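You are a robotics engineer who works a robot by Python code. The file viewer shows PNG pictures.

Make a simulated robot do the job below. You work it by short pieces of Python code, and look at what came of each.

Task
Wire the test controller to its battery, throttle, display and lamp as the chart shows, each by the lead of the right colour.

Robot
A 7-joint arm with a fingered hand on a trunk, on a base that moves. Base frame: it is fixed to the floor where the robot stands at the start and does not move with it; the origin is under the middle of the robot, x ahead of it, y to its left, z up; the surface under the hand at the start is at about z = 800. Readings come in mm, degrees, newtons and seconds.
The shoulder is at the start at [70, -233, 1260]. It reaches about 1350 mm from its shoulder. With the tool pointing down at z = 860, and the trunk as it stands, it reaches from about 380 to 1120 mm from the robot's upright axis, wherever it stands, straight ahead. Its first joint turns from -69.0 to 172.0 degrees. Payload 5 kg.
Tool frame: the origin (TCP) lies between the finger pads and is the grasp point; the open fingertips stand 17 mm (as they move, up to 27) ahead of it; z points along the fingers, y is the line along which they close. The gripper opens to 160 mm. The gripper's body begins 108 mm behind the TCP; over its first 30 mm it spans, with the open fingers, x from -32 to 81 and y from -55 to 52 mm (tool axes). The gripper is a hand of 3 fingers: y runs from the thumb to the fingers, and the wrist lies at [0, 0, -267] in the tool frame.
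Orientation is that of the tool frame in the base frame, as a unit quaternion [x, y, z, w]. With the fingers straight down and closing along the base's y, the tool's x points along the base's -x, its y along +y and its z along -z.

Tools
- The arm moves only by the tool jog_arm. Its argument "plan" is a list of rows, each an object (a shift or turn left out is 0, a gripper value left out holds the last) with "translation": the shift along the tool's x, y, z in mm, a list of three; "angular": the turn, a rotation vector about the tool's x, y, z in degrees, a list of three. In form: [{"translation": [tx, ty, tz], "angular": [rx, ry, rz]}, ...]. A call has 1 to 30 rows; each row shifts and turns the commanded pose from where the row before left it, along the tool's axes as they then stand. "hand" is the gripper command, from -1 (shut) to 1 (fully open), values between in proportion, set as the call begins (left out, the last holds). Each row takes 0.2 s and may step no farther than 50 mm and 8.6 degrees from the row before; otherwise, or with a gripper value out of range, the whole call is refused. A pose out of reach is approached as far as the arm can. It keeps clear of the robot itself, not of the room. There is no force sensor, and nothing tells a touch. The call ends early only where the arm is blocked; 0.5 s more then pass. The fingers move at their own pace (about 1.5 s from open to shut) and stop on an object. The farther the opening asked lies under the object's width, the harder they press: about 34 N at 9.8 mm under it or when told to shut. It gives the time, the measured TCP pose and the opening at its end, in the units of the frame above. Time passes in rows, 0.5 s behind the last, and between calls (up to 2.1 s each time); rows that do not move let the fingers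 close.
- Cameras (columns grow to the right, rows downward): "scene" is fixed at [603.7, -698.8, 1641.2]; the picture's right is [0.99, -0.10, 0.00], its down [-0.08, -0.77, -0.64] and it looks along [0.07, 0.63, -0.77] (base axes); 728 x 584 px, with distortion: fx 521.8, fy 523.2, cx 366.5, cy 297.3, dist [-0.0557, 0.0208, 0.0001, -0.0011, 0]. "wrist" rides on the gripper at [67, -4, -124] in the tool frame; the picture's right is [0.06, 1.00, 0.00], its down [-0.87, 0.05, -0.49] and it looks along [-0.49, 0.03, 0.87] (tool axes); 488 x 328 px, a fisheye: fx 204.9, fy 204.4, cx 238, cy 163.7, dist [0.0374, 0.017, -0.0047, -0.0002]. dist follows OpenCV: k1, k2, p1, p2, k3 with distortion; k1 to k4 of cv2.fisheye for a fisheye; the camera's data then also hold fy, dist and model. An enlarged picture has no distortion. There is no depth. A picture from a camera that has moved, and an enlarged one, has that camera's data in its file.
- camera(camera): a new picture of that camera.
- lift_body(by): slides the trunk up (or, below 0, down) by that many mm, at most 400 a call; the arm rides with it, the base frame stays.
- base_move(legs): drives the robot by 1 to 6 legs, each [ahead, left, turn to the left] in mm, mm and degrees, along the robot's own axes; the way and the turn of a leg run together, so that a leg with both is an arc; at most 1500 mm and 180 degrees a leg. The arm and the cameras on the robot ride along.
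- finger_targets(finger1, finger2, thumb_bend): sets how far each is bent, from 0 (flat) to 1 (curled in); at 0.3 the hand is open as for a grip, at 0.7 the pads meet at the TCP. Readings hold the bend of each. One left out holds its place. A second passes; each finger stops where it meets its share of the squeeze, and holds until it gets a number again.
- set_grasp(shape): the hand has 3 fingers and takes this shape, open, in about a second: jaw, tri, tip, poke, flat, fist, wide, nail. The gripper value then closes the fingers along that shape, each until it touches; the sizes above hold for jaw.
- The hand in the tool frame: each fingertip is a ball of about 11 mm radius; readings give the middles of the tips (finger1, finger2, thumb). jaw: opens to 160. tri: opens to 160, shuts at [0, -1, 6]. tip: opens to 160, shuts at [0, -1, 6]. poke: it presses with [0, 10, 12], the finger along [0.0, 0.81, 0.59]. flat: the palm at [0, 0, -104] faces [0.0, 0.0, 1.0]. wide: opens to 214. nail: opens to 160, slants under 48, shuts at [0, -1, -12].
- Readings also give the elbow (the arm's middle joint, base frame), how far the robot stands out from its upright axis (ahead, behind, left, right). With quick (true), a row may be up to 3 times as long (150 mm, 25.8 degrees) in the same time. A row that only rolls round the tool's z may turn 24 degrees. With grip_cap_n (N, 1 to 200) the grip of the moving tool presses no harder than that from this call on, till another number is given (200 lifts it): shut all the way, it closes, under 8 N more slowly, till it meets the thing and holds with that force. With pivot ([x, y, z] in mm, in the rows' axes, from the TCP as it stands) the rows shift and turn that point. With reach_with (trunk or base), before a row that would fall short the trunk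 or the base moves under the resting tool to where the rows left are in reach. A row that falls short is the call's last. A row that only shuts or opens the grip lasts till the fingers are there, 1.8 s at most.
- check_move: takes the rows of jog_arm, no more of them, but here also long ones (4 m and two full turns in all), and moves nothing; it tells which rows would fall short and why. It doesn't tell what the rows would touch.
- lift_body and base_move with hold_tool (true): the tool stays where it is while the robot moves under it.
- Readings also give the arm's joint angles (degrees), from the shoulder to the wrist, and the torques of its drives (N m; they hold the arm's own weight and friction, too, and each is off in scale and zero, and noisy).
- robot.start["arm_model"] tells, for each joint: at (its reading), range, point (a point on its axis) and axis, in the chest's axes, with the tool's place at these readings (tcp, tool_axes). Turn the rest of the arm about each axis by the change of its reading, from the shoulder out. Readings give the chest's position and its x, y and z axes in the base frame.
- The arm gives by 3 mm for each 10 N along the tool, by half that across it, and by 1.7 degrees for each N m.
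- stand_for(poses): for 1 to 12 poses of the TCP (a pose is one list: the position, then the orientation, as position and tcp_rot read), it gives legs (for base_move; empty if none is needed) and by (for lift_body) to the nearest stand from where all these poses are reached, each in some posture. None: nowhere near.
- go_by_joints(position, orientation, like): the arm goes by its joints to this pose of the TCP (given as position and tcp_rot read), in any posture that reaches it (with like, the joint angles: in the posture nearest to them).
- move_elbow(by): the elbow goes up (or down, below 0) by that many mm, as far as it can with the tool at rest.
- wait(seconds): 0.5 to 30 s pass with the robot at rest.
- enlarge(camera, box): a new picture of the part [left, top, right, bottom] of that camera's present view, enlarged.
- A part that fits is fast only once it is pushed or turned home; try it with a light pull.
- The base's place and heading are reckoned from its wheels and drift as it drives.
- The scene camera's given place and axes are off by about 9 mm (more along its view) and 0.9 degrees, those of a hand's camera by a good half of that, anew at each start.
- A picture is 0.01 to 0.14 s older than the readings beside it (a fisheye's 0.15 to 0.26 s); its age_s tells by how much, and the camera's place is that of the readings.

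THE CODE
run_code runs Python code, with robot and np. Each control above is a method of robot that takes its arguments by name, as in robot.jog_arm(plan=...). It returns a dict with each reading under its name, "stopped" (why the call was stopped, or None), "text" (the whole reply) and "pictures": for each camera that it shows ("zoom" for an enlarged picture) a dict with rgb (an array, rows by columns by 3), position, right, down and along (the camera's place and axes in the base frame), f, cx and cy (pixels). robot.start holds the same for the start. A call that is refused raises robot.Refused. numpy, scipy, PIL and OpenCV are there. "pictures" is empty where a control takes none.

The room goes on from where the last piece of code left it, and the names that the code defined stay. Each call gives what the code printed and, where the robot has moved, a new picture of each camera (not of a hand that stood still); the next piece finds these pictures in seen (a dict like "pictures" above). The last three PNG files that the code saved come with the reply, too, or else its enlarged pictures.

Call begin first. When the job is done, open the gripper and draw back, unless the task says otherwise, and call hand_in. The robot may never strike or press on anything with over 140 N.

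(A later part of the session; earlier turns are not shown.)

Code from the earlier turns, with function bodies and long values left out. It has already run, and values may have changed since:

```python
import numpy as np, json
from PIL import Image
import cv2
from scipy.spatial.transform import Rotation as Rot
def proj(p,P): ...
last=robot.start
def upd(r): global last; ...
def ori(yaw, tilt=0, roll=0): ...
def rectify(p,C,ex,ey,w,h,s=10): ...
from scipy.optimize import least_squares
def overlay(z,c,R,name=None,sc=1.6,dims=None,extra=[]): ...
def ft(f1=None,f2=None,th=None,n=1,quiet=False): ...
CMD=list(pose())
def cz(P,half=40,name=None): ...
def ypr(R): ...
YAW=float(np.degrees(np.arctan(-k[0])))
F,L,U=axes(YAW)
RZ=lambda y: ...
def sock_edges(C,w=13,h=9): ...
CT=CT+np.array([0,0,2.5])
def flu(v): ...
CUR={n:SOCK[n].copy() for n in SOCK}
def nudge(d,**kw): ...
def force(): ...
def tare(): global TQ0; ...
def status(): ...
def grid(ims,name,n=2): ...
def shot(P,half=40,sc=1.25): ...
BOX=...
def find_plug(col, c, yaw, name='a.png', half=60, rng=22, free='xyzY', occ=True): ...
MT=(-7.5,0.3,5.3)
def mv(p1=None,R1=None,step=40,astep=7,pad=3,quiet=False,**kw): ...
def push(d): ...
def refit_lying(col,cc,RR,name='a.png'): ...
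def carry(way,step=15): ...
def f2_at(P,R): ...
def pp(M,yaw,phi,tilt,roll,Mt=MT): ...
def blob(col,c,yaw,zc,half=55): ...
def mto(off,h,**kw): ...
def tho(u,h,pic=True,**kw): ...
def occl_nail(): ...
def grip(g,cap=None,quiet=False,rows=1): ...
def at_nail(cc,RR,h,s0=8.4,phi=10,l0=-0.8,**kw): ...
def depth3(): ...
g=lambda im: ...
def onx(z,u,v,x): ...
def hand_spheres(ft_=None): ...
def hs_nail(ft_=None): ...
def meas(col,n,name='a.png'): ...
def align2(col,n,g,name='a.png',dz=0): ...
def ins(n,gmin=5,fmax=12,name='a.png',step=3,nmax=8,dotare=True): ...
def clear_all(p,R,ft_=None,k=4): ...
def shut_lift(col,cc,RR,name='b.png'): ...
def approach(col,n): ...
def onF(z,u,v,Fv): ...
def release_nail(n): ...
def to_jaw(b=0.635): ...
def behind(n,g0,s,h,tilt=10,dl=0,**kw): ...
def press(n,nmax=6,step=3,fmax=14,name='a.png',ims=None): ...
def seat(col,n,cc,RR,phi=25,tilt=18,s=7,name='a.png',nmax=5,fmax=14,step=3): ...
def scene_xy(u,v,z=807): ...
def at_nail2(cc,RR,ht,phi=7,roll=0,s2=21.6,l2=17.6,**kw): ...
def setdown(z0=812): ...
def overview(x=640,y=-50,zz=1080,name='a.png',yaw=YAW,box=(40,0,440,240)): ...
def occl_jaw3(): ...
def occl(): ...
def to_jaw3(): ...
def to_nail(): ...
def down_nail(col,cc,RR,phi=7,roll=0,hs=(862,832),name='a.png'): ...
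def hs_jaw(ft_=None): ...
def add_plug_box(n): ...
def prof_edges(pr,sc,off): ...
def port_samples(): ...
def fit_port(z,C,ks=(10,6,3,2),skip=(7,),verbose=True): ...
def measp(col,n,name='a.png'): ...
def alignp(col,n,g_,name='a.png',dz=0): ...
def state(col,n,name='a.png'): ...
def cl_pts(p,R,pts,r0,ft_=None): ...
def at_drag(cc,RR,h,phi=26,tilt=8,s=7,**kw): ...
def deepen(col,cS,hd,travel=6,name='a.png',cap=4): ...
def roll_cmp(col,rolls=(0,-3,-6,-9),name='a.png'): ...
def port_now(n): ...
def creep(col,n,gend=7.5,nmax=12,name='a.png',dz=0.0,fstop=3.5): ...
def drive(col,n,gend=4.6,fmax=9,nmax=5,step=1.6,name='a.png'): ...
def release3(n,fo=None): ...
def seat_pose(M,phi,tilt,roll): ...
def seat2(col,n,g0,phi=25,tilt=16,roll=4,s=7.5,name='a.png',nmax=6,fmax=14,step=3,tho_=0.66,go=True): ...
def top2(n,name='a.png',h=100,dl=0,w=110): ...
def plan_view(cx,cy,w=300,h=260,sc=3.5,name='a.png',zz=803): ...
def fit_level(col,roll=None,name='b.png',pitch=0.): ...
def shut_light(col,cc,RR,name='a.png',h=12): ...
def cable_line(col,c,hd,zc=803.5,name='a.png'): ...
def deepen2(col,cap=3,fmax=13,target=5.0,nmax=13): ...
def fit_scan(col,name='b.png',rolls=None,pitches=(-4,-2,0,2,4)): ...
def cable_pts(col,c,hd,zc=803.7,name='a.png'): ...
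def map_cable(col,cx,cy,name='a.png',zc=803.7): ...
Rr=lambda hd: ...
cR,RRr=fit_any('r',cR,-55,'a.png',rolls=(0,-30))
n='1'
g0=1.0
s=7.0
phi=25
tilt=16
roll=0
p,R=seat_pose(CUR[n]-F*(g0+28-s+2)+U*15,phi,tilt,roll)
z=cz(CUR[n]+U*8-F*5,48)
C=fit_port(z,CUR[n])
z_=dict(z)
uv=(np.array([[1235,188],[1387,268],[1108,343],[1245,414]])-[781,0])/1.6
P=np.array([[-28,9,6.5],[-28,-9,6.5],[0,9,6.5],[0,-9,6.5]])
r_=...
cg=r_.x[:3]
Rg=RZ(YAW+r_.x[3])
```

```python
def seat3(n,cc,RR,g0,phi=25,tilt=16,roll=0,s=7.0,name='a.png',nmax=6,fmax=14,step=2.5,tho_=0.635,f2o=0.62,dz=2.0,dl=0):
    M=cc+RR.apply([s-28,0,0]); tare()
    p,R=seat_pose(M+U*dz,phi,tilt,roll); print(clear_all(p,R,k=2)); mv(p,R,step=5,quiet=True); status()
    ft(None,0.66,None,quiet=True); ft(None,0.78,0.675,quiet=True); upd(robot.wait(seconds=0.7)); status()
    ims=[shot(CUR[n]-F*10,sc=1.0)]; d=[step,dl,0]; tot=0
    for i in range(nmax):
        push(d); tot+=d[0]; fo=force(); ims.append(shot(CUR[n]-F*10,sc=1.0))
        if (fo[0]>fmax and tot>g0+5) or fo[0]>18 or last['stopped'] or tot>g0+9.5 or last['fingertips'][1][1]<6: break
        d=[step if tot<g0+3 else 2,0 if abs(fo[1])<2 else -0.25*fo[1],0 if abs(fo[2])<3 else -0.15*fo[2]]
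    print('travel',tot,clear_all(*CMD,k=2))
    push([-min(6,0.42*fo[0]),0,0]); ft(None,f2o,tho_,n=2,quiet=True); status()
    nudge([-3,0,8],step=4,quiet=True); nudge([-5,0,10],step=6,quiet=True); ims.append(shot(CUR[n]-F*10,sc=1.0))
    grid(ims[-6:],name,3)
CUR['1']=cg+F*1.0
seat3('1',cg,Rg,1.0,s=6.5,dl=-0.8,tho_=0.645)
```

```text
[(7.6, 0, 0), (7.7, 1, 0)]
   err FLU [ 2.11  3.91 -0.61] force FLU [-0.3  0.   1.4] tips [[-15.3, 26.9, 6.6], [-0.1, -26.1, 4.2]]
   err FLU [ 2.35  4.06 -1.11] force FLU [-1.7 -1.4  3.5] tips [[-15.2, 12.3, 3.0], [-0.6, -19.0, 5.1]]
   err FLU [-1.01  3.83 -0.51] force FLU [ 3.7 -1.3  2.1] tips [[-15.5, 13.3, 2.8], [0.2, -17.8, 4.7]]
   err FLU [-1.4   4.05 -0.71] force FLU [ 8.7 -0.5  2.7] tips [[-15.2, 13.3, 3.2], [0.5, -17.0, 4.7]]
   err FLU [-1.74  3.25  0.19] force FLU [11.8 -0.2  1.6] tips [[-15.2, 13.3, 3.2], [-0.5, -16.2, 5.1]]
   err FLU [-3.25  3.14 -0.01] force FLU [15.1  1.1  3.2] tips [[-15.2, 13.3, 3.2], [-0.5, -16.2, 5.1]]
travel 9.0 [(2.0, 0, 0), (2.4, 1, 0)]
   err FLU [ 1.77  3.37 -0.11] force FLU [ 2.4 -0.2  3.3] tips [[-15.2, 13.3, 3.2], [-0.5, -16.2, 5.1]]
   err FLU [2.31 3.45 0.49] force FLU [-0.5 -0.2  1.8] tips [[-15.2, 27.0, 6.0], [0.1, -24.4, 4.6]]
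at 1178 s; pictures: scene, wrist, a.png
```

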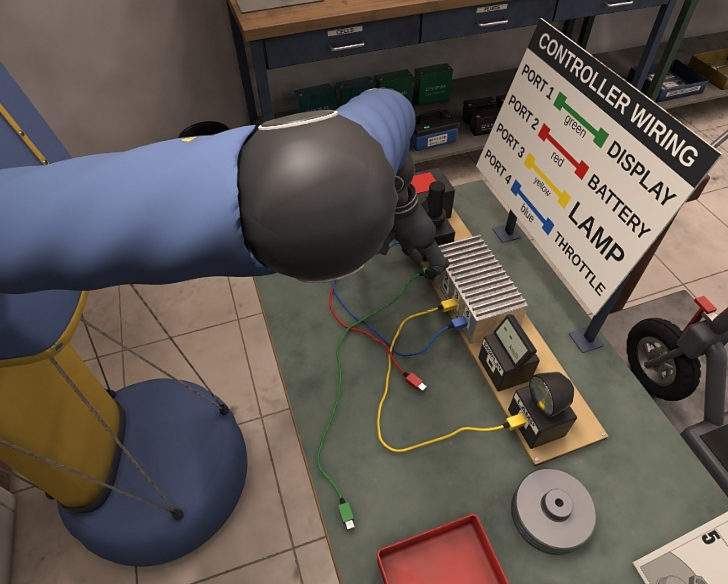

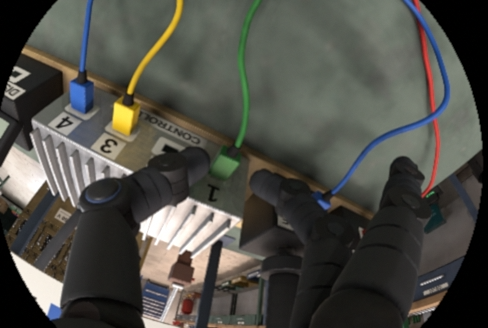

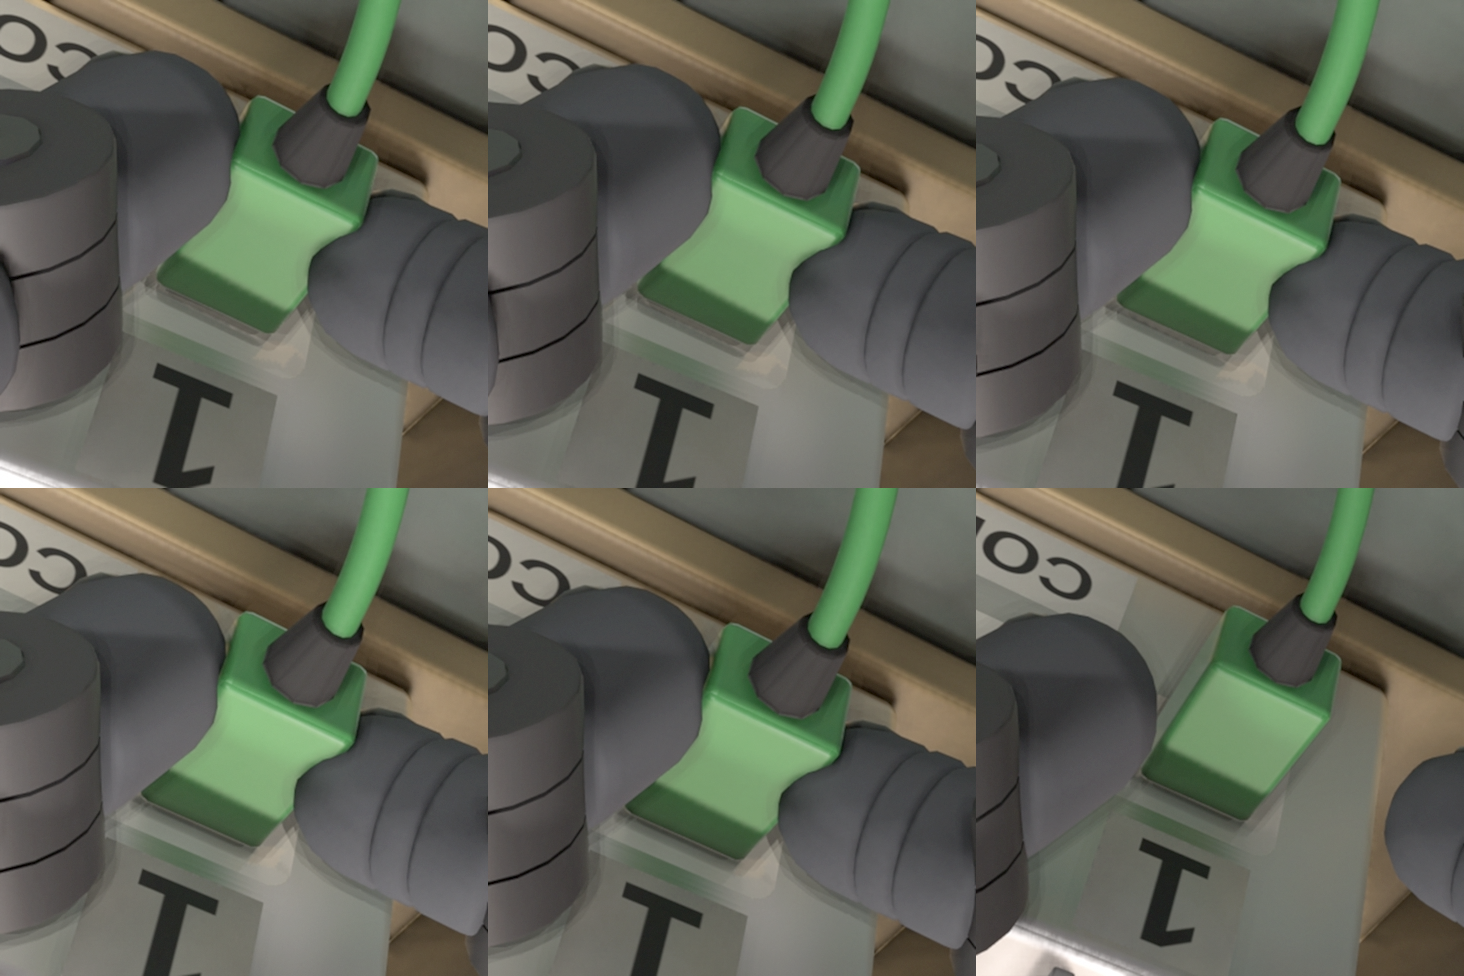

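```python
def safe_mv(p,R,minc=6,**kw):
    p0,R0=CMD; rv=(R0.inv()*R).as_rotvec()
    cl=min(clear_all(p0+(p-p0)*t,R0*Rot.from_rotvec(rv*t),k=1)[0] for t in np.linspace(0.1,1,19))
    assert cl[0]>minc,cl
    mv(p,R,quiet=True,**kw)
def top3(n,name='a.png',h=110,dl=0,w=110,back=12):
    C=CUR[n]; R=ori(YAW,0)
    safe_mv(C-F*50+U*h+L*dl,R)
    p=C-F*back+L*dl-R.apply(CT); p[2]=C[2]+h; safe_mv(p,R)
    z=cz(C-F*10+L*dl,max(40,int(w*0.52)))
    im=rectify(z,C-F*12+U*6+L*dl,-L,-F,w,50,min(14,1500//w)); Image.fromarray(g(im)).save(name)
nudge([-25,0,35],step=15,quiet=True)
mv(CUR['1']-F*110+U*110-L*20,ori(YAW,0),quiet=True)
to_nail(); print(last['fingertips'])
top3('1','a.png',h=115,dl=-30,w=120)
add_plug_box('1')
```

```text
[[14.1, 27.5, -12.4], [-14.4, 27.4, -11.8], [0.2, -31.0, -13.2]]
at 1188 s; pictures: scene, wrist, a.png
```

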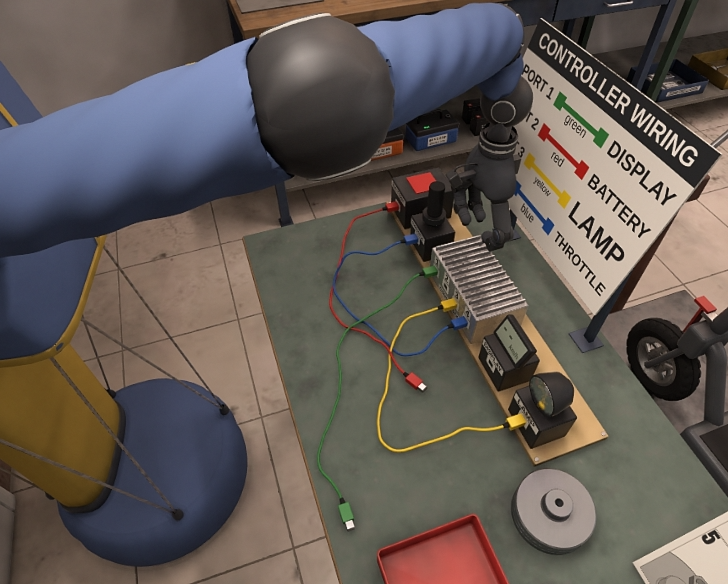

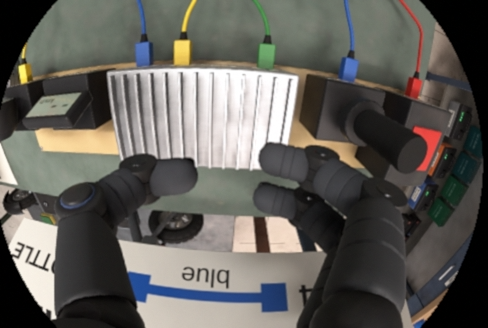

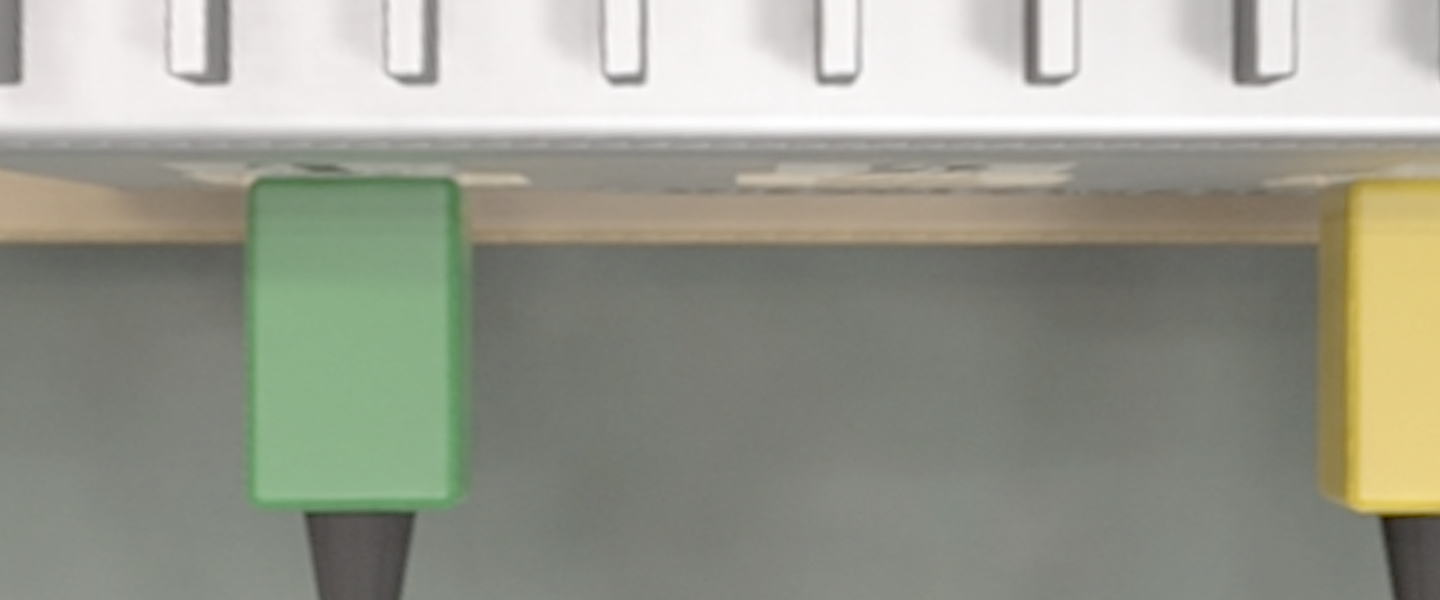

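```python
safe_mv(CUR['1']-F*110+U*125-L*40,ori(YAW,0))
safe_mv(np.array([740,-270,990.]),ori(-10,0),step=30)
wv=plan_view(720,-270,w=440,h=340,sc=3.0)
print(last['joint angles']); print(cR,ypr(RRr))
```

```text
[119.6, 41.0, -121.7, 108.1, -72.7, 17.2, 73.5]
[ 743.33 -219.22  808.21] [-49.08   3.64   3.03]
at 1192 s; pictures: scene, wrist, a.png
```

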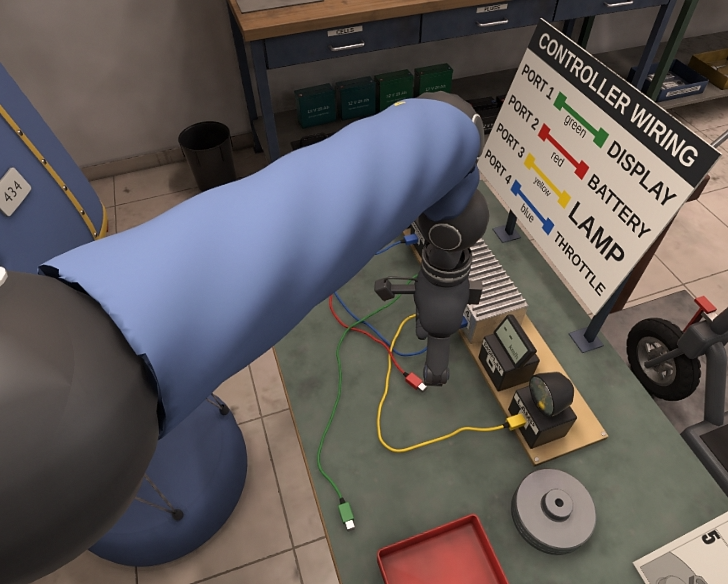

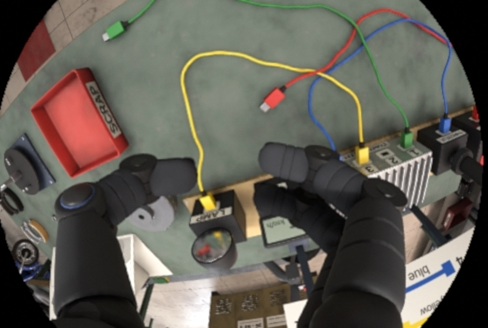

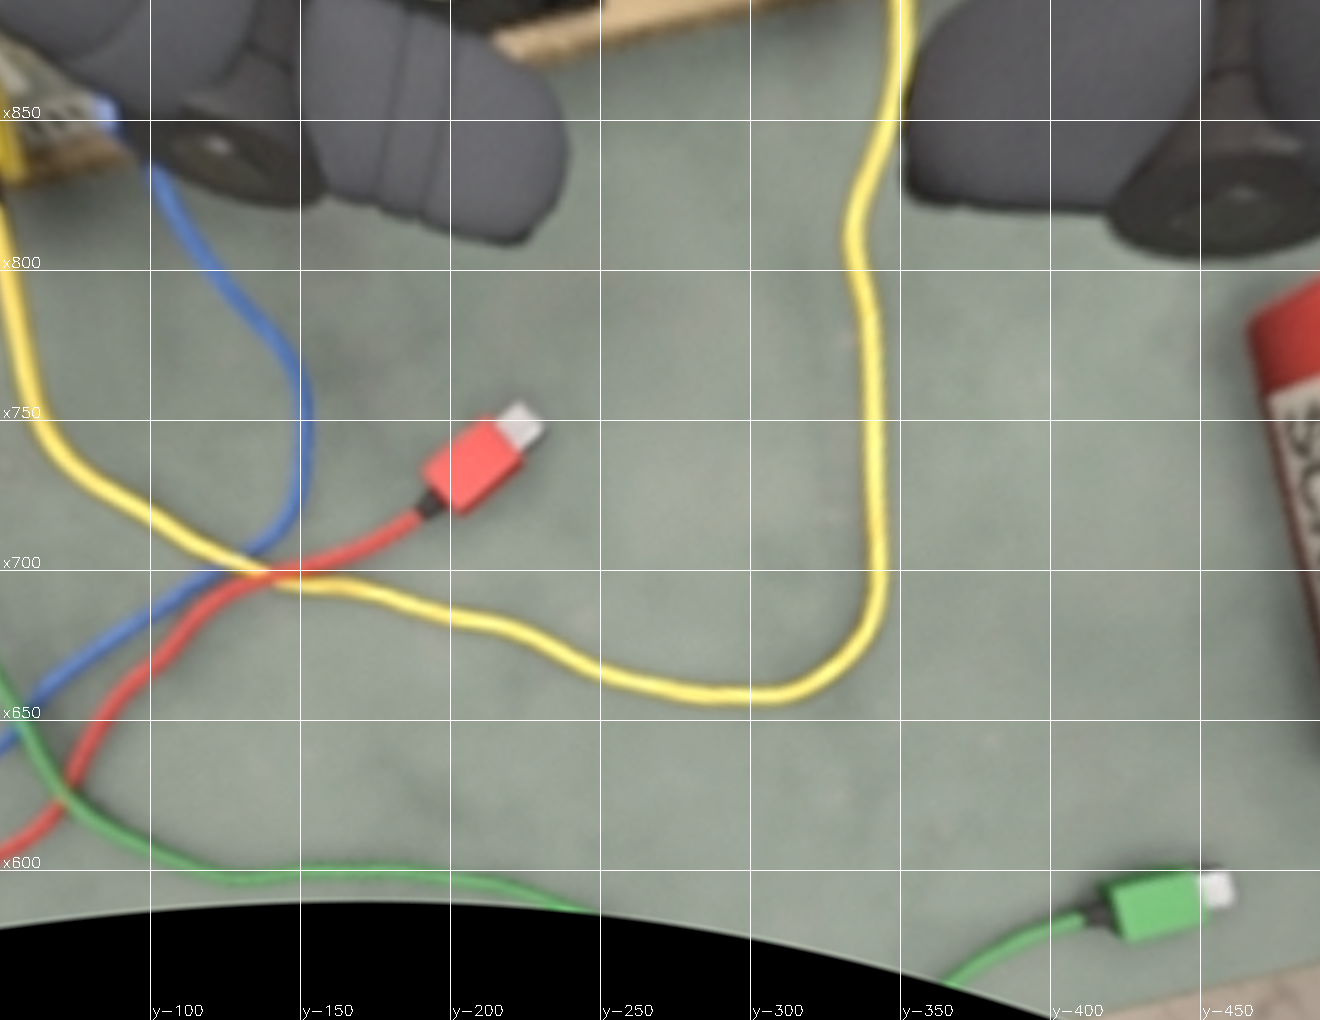

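```python
safe_mv(np.array([640,-390,960.]),ori(-45,0),step=30)
safe_mv(np.array([596,-435,905.]),ori(-70,0),step=25); print(last['joint angles'])
cG,RG=find_plug('g',np.array([588,-437,807.]),-77,'a.png')
```

```text
[120.0, 64.7, -126.9, 122.7, -75.8, 5.5, 124.6]
coarse [ 595.06 -443.6   806.7 ] -76.3 28.7 18.7
plug [ 594.99 -443.65  806.7 ] -76.3 [253, 0.25] | free [ 595.11 -444.09  805.5 ] [-76.3   0.    0. ] [253, 0.21]
at 1196 s; pictures: scene, wrist, a.png
```

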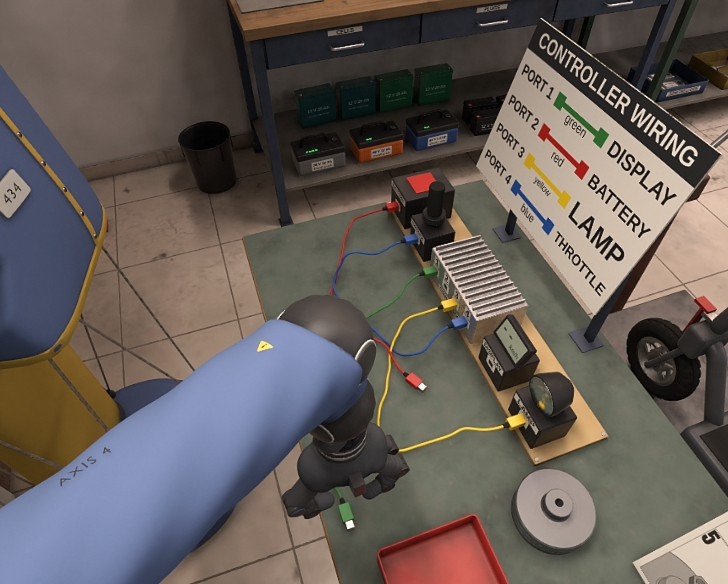

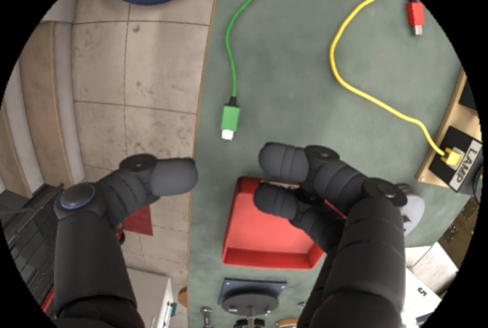

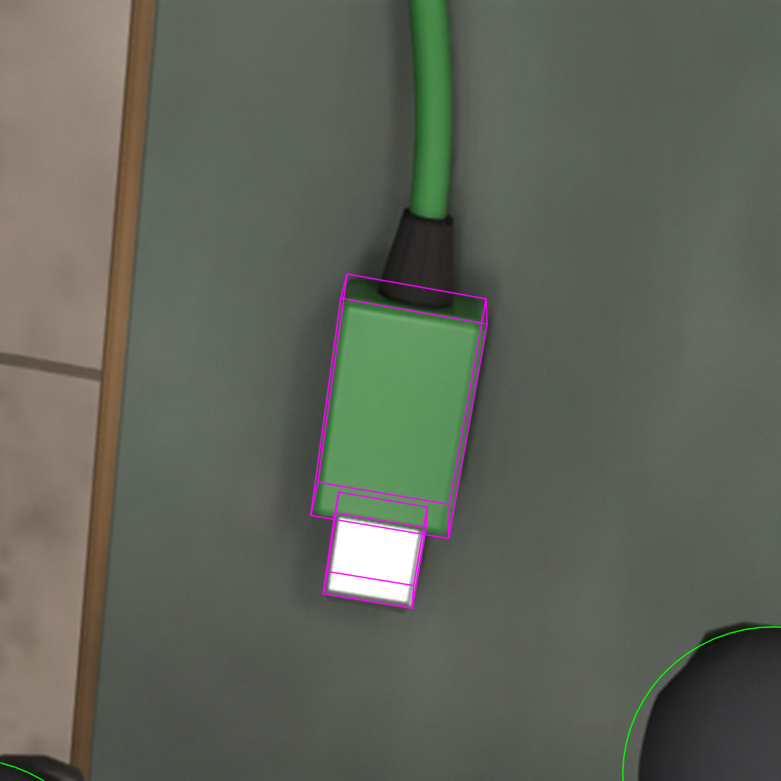

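```python
cG,RG=down_nail('g',cG,RG,roll=0)
```

```text
plug [ 595.34 -442.26  806.8 ] [-76.46   2.51   0.07] [249, 0.18]
plug [ 594.6  -441.31  808.85] [-76.63   1.21   0.03] [249, 0.13]
plug [ 593.77 -442.78  808.31] [-76.31   1.03  -0.1 ] [251, 0.1]
plug [ 594.31 -443.11  808.6 ] [-76.5    0.8    0.01] [251, 0.09]
814.0 802.1 [ 0.4 -0.1 -0.5]
813.0 800.2 [ 0.1 -0.1 -1.3]
812.0 800.1 [ 0.9 -0.2  0.3]
811.0 799.8 [ 0.6  0.5 -2.1]
810.0 798.1 [ 0.4 -0.4 -4.3]
plug [ 594.13 -443.67  808.51] [-76.72   0.7   -0.07] [252, 0.08]
tips s [-10.   19.9  10.9] lat [ 22.6  27.3 -24.9] below top [5.8 4.3 3.7]
at 1207 s; pictures: scene, wrist, a.png
```

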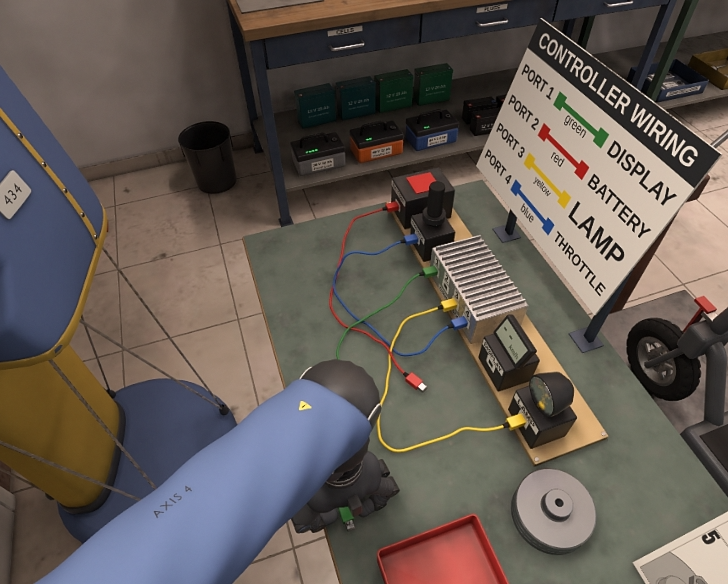

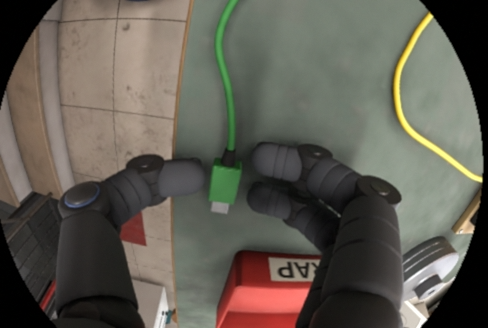

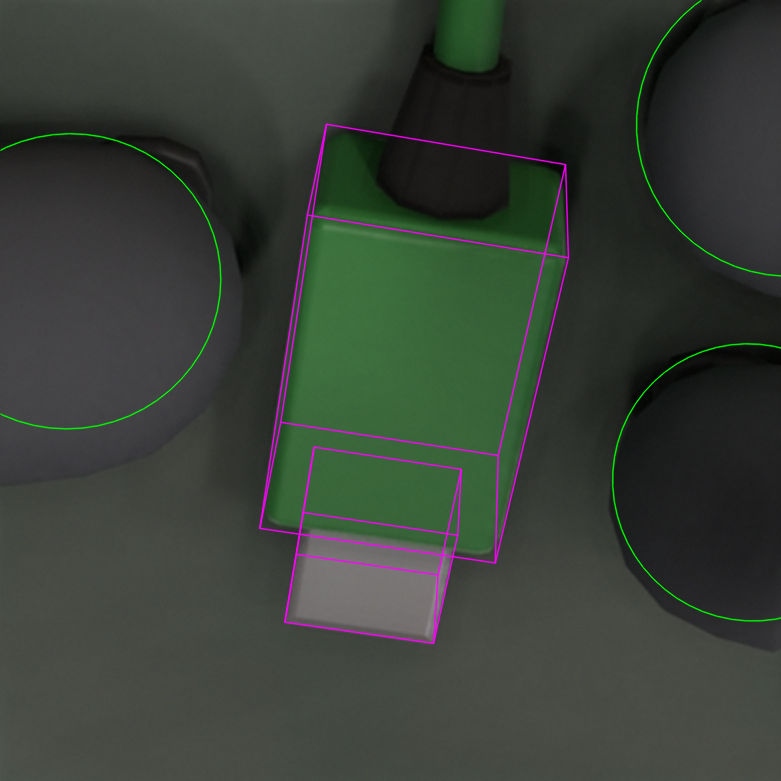

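```python
shut_lift('g',cG,RG,None); fit_level('g',name='a.png')
```

```text
grip -1 [[14.9, 14.4, -11.1], [-15.6, 15.4, -12.7], [-0.3, -19.4, -13.6]] 12.3
[[15.2, 14.3, -11.4], [-15.6, 15.4, -12.7], [0.6, -18.5, -13.2]] [ 0.4 -0.1 -2.2]
plug [ 594.7  -443.66  808.72] [-78.71   0.54  -0.57] [125, 0.12]
grip -1 [[14.6, 14.3, -11.8], [-15.1, 15.6, -11.9], [-0.3, -19.3, -14.3]] 11.3
[[14.6, 14.3, -11.8], [-15.1, 15.6, -11.9], [-0.3, -19.3, -14.3]]
plug [ 594.9  -443.96  832.72] [-77.76   0.55  -0.56] [128, 0.39] in tool [-20.12  -3.18 -10.32]
plug [ 594.8  -443.6   833.27] [-77.6   -0.01  -1.25] [172, 0.41, 0.11, -0.12, 0.32] in tool [-19.74  -3.15 -10.87]
   f1/f2/th: s [-8.5 20.8 11. ] lat [ 12.4  17.9 -18.8] below top [5.3 5.1 3.5] plug ypr [-77.6   -0.01  -1.25] hand ypr [-69.5   0.    0. ]
1 [172, 0.68, 0.08, -0.09, 0.28] [-19.92  -3.02 -10.78] -8.22
0 [174, 0.56, 0.09, -0.1, 0.29] [-19.79  -3.07 -10.89] -8.15
-1 [170, 0.48, 0.11, -0.1, 0.31] [-19.77  -3.13 -10.88] -8.14
-2 [169, 0.33, 0.13, 0.02, 0.23] [-19.93  -3.26 -10.66] -8.44
-3 [168, 0.68, 0.13, 0.12, 0.15] [-19.85  -3.35 -10.73] -8.87
-4 [168, 0.64, 0.11, 0.16, 0.11] [-19.66  -3.38 -10.96] -9.31
-5 [169, 0.68, 0.1, 0.21, 0.08] [-19.57  -3.44 -11.05] -9.68
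-6 [161, 0.81, 0.07, 0.24, 0.07] [-19.45  -3.47 -11.21] -9.99
roll -2
   f1/f2/th: s [-8.7 20.5 10.9] lat [ 12.3  17.9 -18.9] below top [4.9 4.6 3.5] plug ypr [-77.94  -0.01  -2.  ] hand ypr [-69.5   0.    0. ]
at 1212 s; pictures: scene, wrist, a.png
```

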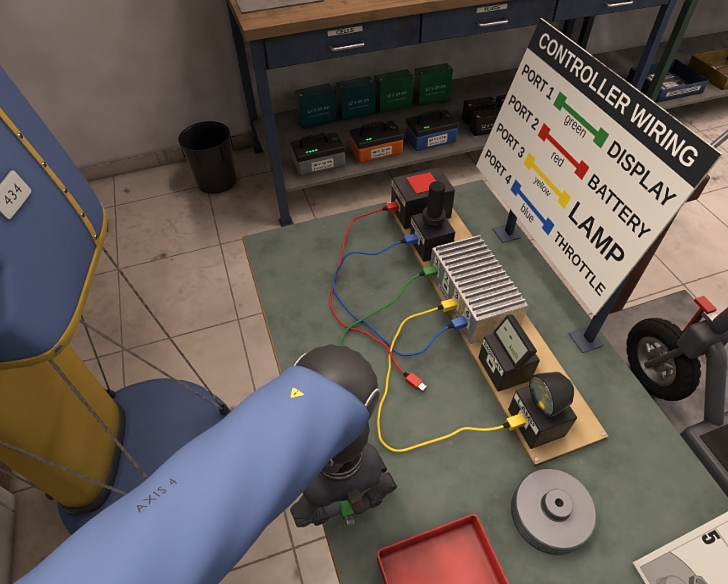

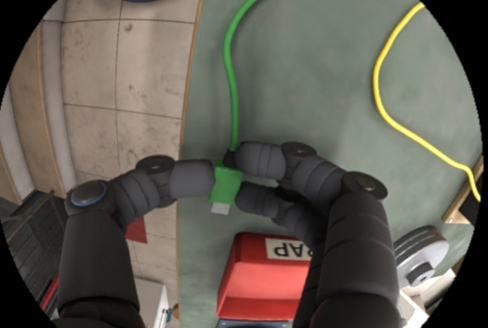

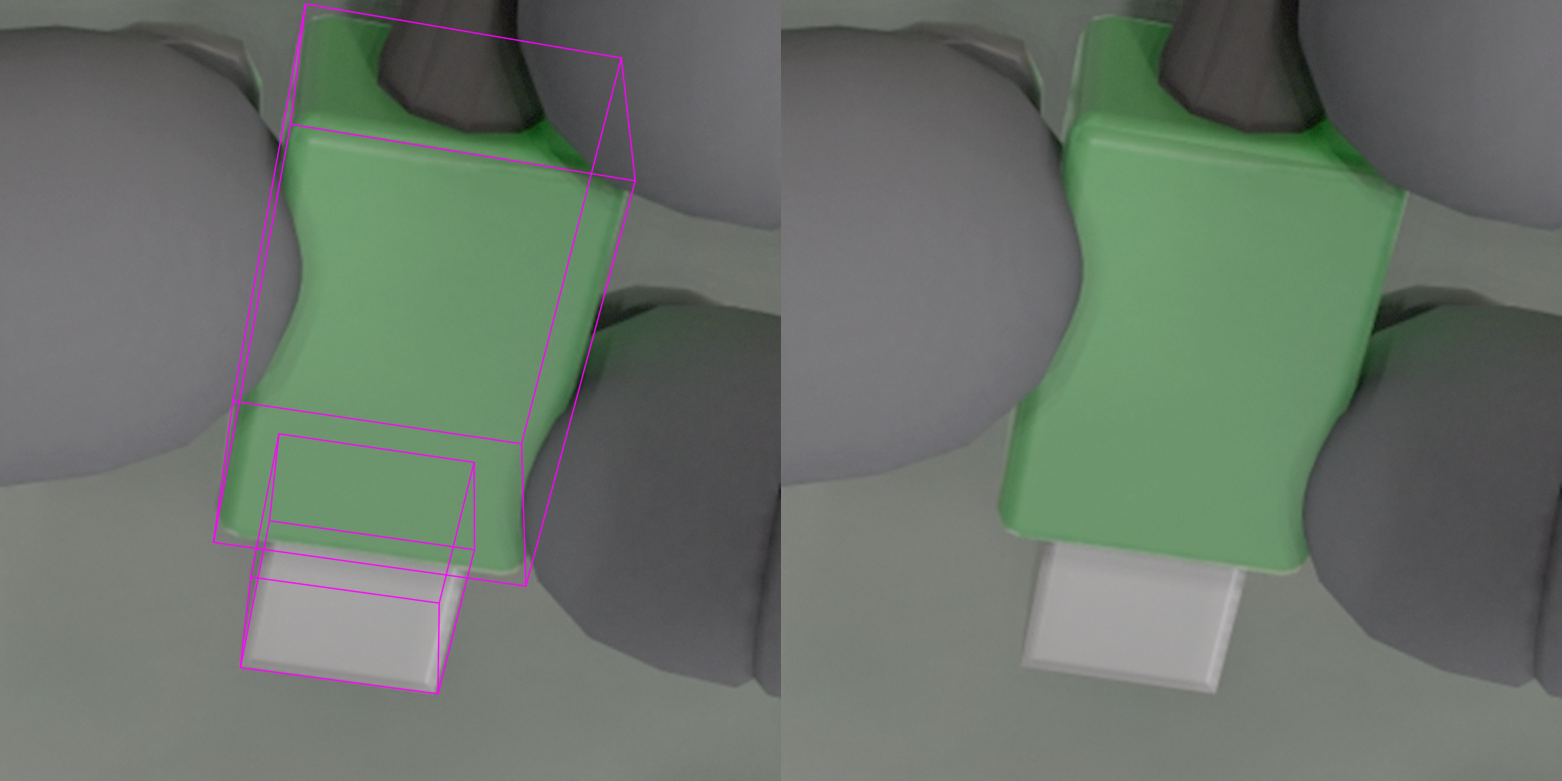

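```python
carry([((615,-420,860),-70),((690,-365,880),-48),((765,-300,865),-28),((778,-290,835),-25)],step=13)
plan_view(720,-260,w=400,h=300,sc=3.0); status()
```

```text
at [ 778. -290.  835.] [105.2, 41.7, -122.7, 103.1, -63.9, 6.2, 76.1] err [1.72 4.46 1.14] [[-15.1, 15.6, -11.9], [-0.3, -19.3, -14.3]]
   err FLU [2.69 3.95 1.14] force FLU [ 1.2 -1.4 13.4] tips [[-15.1, 15.6, -11.9], [-0.3, -19.3, -14.3]]
at 1219 s; pictures: scene, wrist, a.png
```

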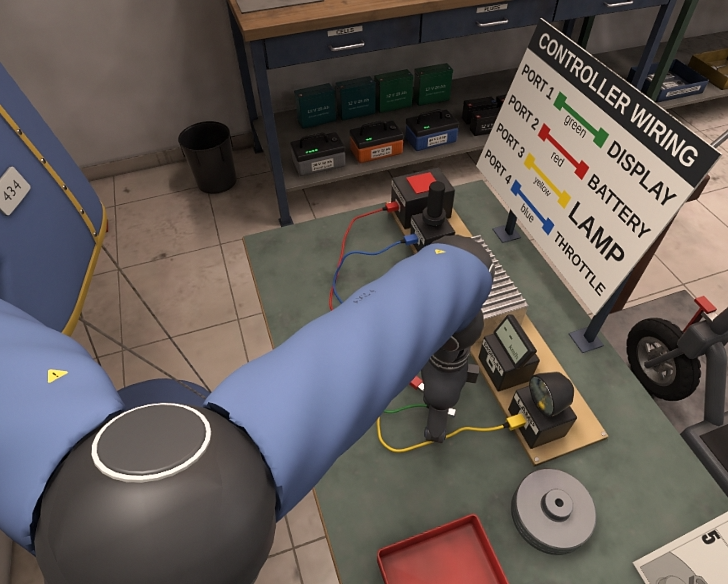

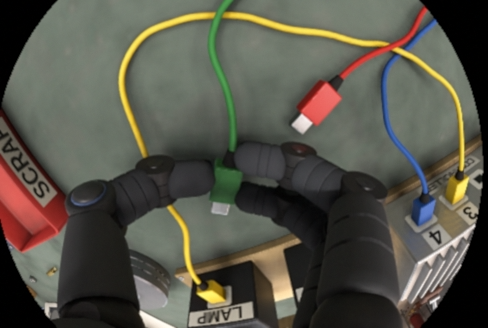

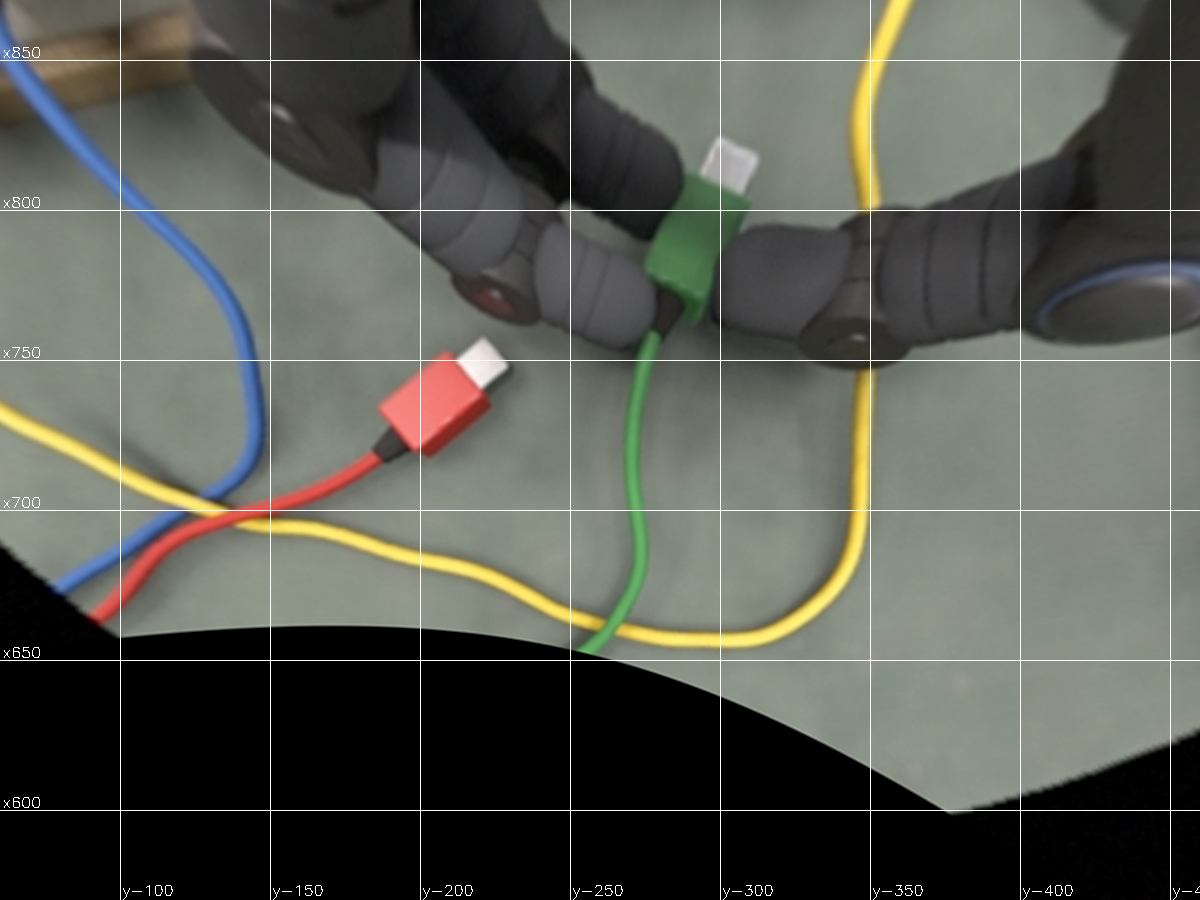

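```python
carry([((785,-294,825),-25)],step=8)
cP=setdown(812)
mv(CMD[0]+[-20,20,60],quiet=True)
cG,RG=refit_lying('g',cP[0],cP[1],'a.png')
plan_view(740,-250,w=300,h=220,sc=3.5,name='b.png')
```

```text
at [ 785. -294.  825.] [104.3, 41.5, -122.8, 101.7, -63.4, 6.1, 75.0] err [ 4.62  2.66 -0.16] [[-15.1, 15.6, -11.9], [-0.3, -19.3, -14.3]]
at [ 785. -294.  812.] [103.2, 41.3, -122.8, 101.2, -62.7, 5.3, 74.8] err [3.42 4.06 0.54] [[-15.1, 15.6, -11.9], [-0.3, -19.3, -14.3]]
[ 785. -294.  809.] [ 1.4 -0.1 -3.5]
grip -0.6 [[15.8, 26.6, -11.9], [-15.0, 26.4, -12.5], [0.3, -28.5, -13.5]] 32.5
plug [ 786.14 -292.67  807.83] [-22.54   2.51   0.11] [248, 0.12]
at 1230 s; pictures: scene, wrist, a.png, b.png
```

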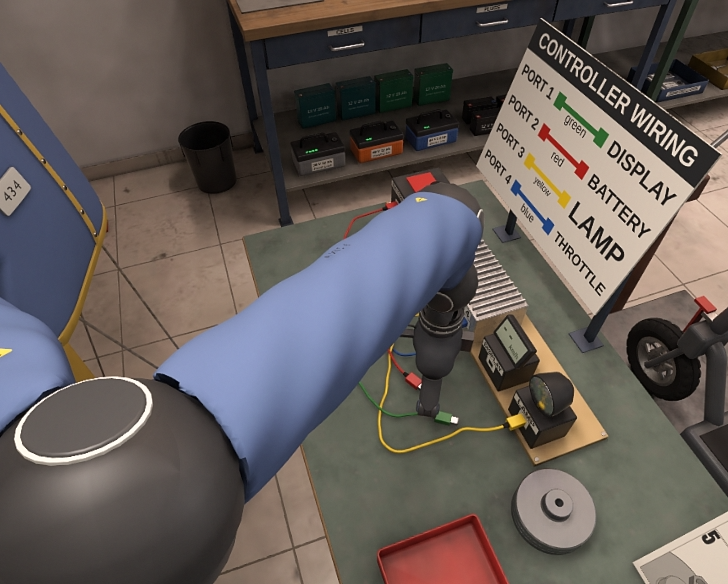

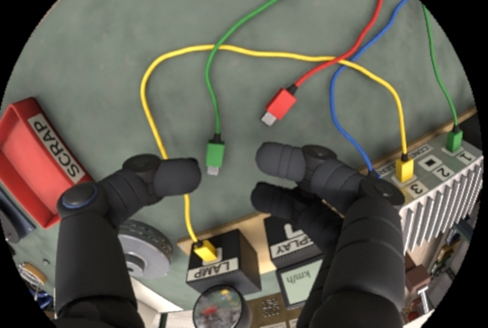

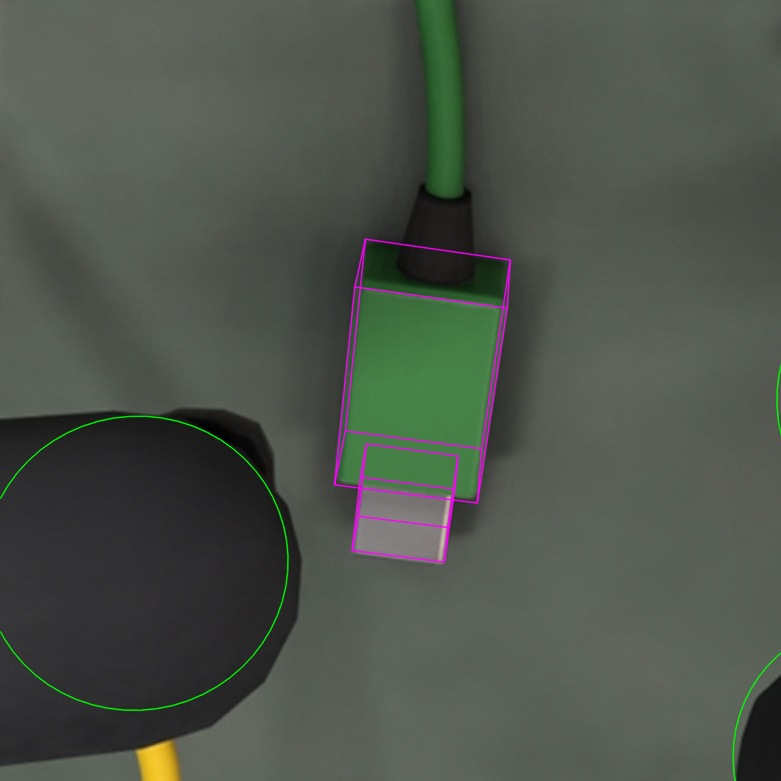

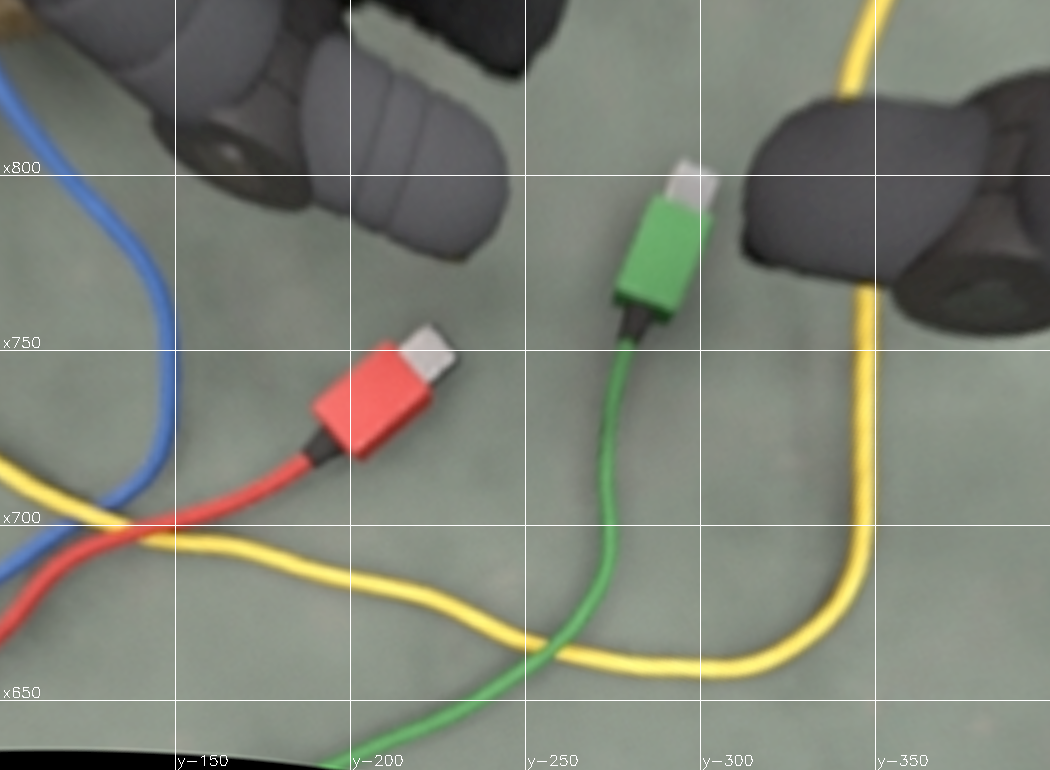

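```python
pts=np.array([scene_xy(u,v) for u,v in [(345,237),(333,280),(331,305),(340,323),(372,337),(392,355),(404,373),(420,385)]])
print(pts.round(0)); pts2=np.vstack([CUR['B'],CUR['B']-F*40,CUR['B']-F*75-U*15-L*5]+[np.r_[p[:2],804] for p in pts]); print(np.linalg.norm(np.diff(pts2,axis=0),axis=1).sum())
safe_mv(np.array([735,-215,910.]),ori(-43,0),step=25); to_jaw3()
cR,RRr=find_plug('r',np.array([734,-208,807.]),-49,'a.png')
print(last['joint angles'])
```

```text
[[ 638.  182.  807.]
 [ 602.   54.  807.]
 [ 594.  -14.  807.]
 [ 609.  -61.  807.]
 [ 668. -102.  807.]
 [ 701. -147.  807.]
 [ 718. -189.  807.]
 [ 743. -217.  807.]]
612.9314958498888
coarse [ 742.6  -220.55  806.7 ] -49.5 29.3 19.0
plug [ 742.76 -220.62  806.7 ] -49.2 [253, 0.49] | free [ 742.25 -220.12  808.73] [-49.35   0.     0.  ] [253, 0.15]
[109.5, 37.8, -116.6, 108.2, -71.9, 10.0, 111.0]
at 1235 s; pictures: scene, wrist, a.png
```

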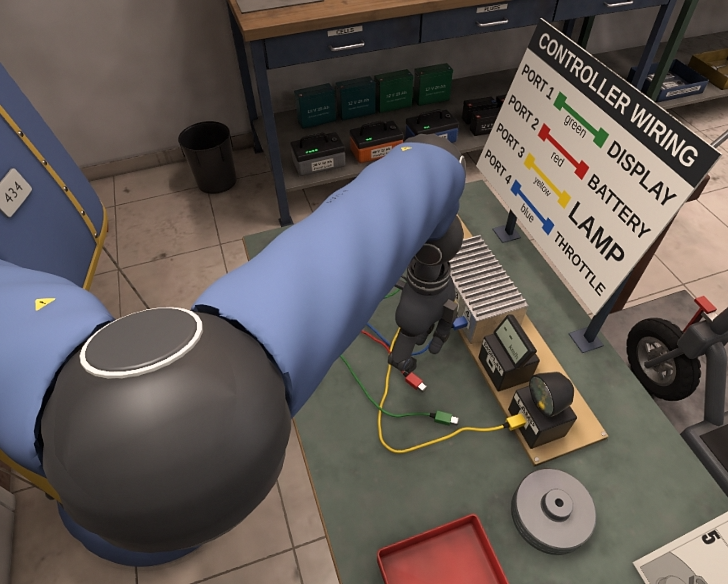

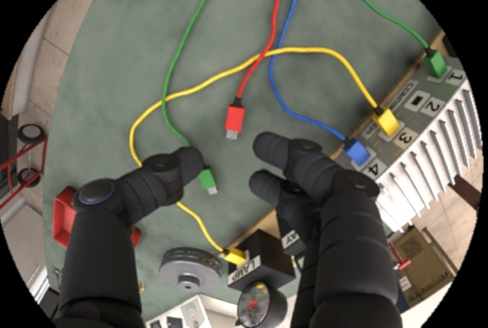

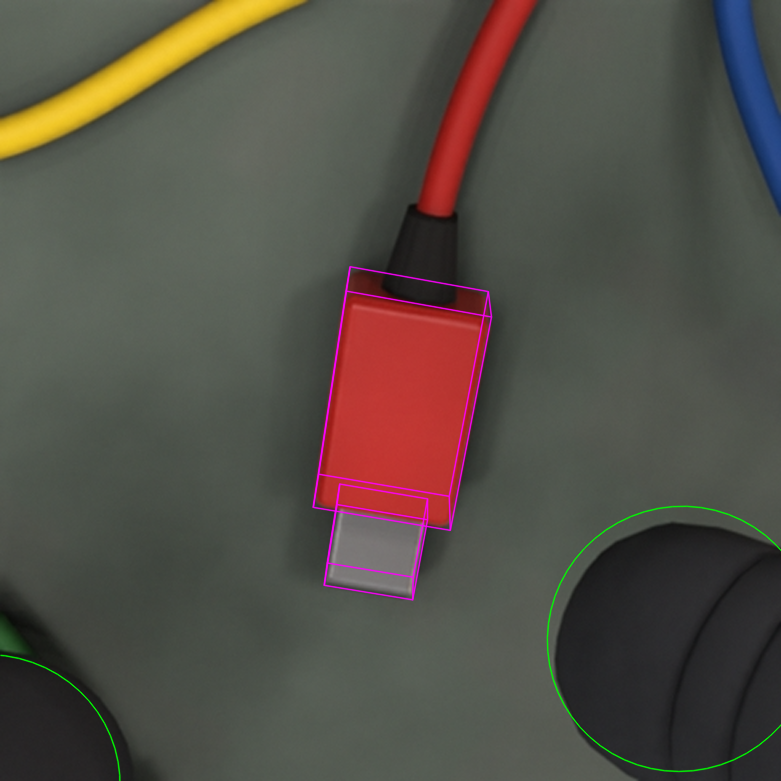

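```python
safe_mv(np.array([772,-282,905.]),ori(-16,0),step=25); to_nail()
cG,RG=refit_lying('g',cG,RG,None)
cG,RG=down_nail('g',cG,RG,roll=0,name=None)
shut_lift('g',cG,RG,'a.png')
```

```text
plug [ 785.9  -294.4   808.25] [-22.48  -1.99  -0.21] [250, 0.13]
plug [ 786.59 -293.12  809.07] [-22.43   1.36   0.25] [248, 0.11]
plug [ 787.1  -293.87  808.72] [-22.3    0.89   0.35] [249, 0.12]
plug [ 786.2  -294.38  808.14] [-22.3    0.4    0.04] [251, 0.17]
plug [ 785.24 -293.58  809.56] [-22.36   0.14  -0.04] [251, 0.16]
814.0 800.5 [-0.1  0.1  0.2]
813.0 800.0 [0.2 0.2 0.2]
812.0 799.4 [0.  1.  0.4]
811.0 798.6 [ 0.   0.5 -1.6]
810.0 798.8 [ 0.2  1.3 -3.7]
plug [ 785.97 -293.6   808.28] [-22.48   0.16  -0.16] [252, 0.14]
tips s [-10.2  20.   10.7] lat [ 22.8  25.6 -23.8] below top [5.3 3.9 3.5]
grip -1 [[15.2, 15.5, -11.2], [-14.6, 17.3, -11.6], [0.4, -19.3, -13.1]] 14.5
[[14.8, 14.0, -11.8], [-14.8, 15.6, -11.6], [0.4, -19.3, -13.1]] [ 0.3  0.6 -2.6]
plug [ 786.07 -293.36  808.99] [-23.35   0.54  -0.43] [129, 0.17]
grip -1 [[14.8, 14.0, -11.8], [-14.9, 15.0, -12.2], [-0.1, -17.5, -14.3]] 10.6
[[14.8, 14.0, -11.8], [-14.9, 15.0, -12.2], [-0.1, -17.5, -14.3]]
plug [ 786.4  -293.02  832.99] [-22.47   0.55  -0.42] [115, 0.22] in tool [-20.08  -2.59 -10.59]
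plug [ 786.32 -293.11  833.17] [-22.72  -0.4   -1.3 ] [160, 0.17, 0.0, -0.16, 0.21] in tool [-20.03  -2.69 -10.77]
   f1/f2/th: s [-8.7 20.7 10.2] lat [ 12.1  16.8 -17.3] below top [4.9 4.6 3.2] plug ypr [-22.72  -0.4   -1.3 ] hand ypr [-15.36   0.     0.  ]
at 1257 s; pictures: scene, wrist, a.png
```

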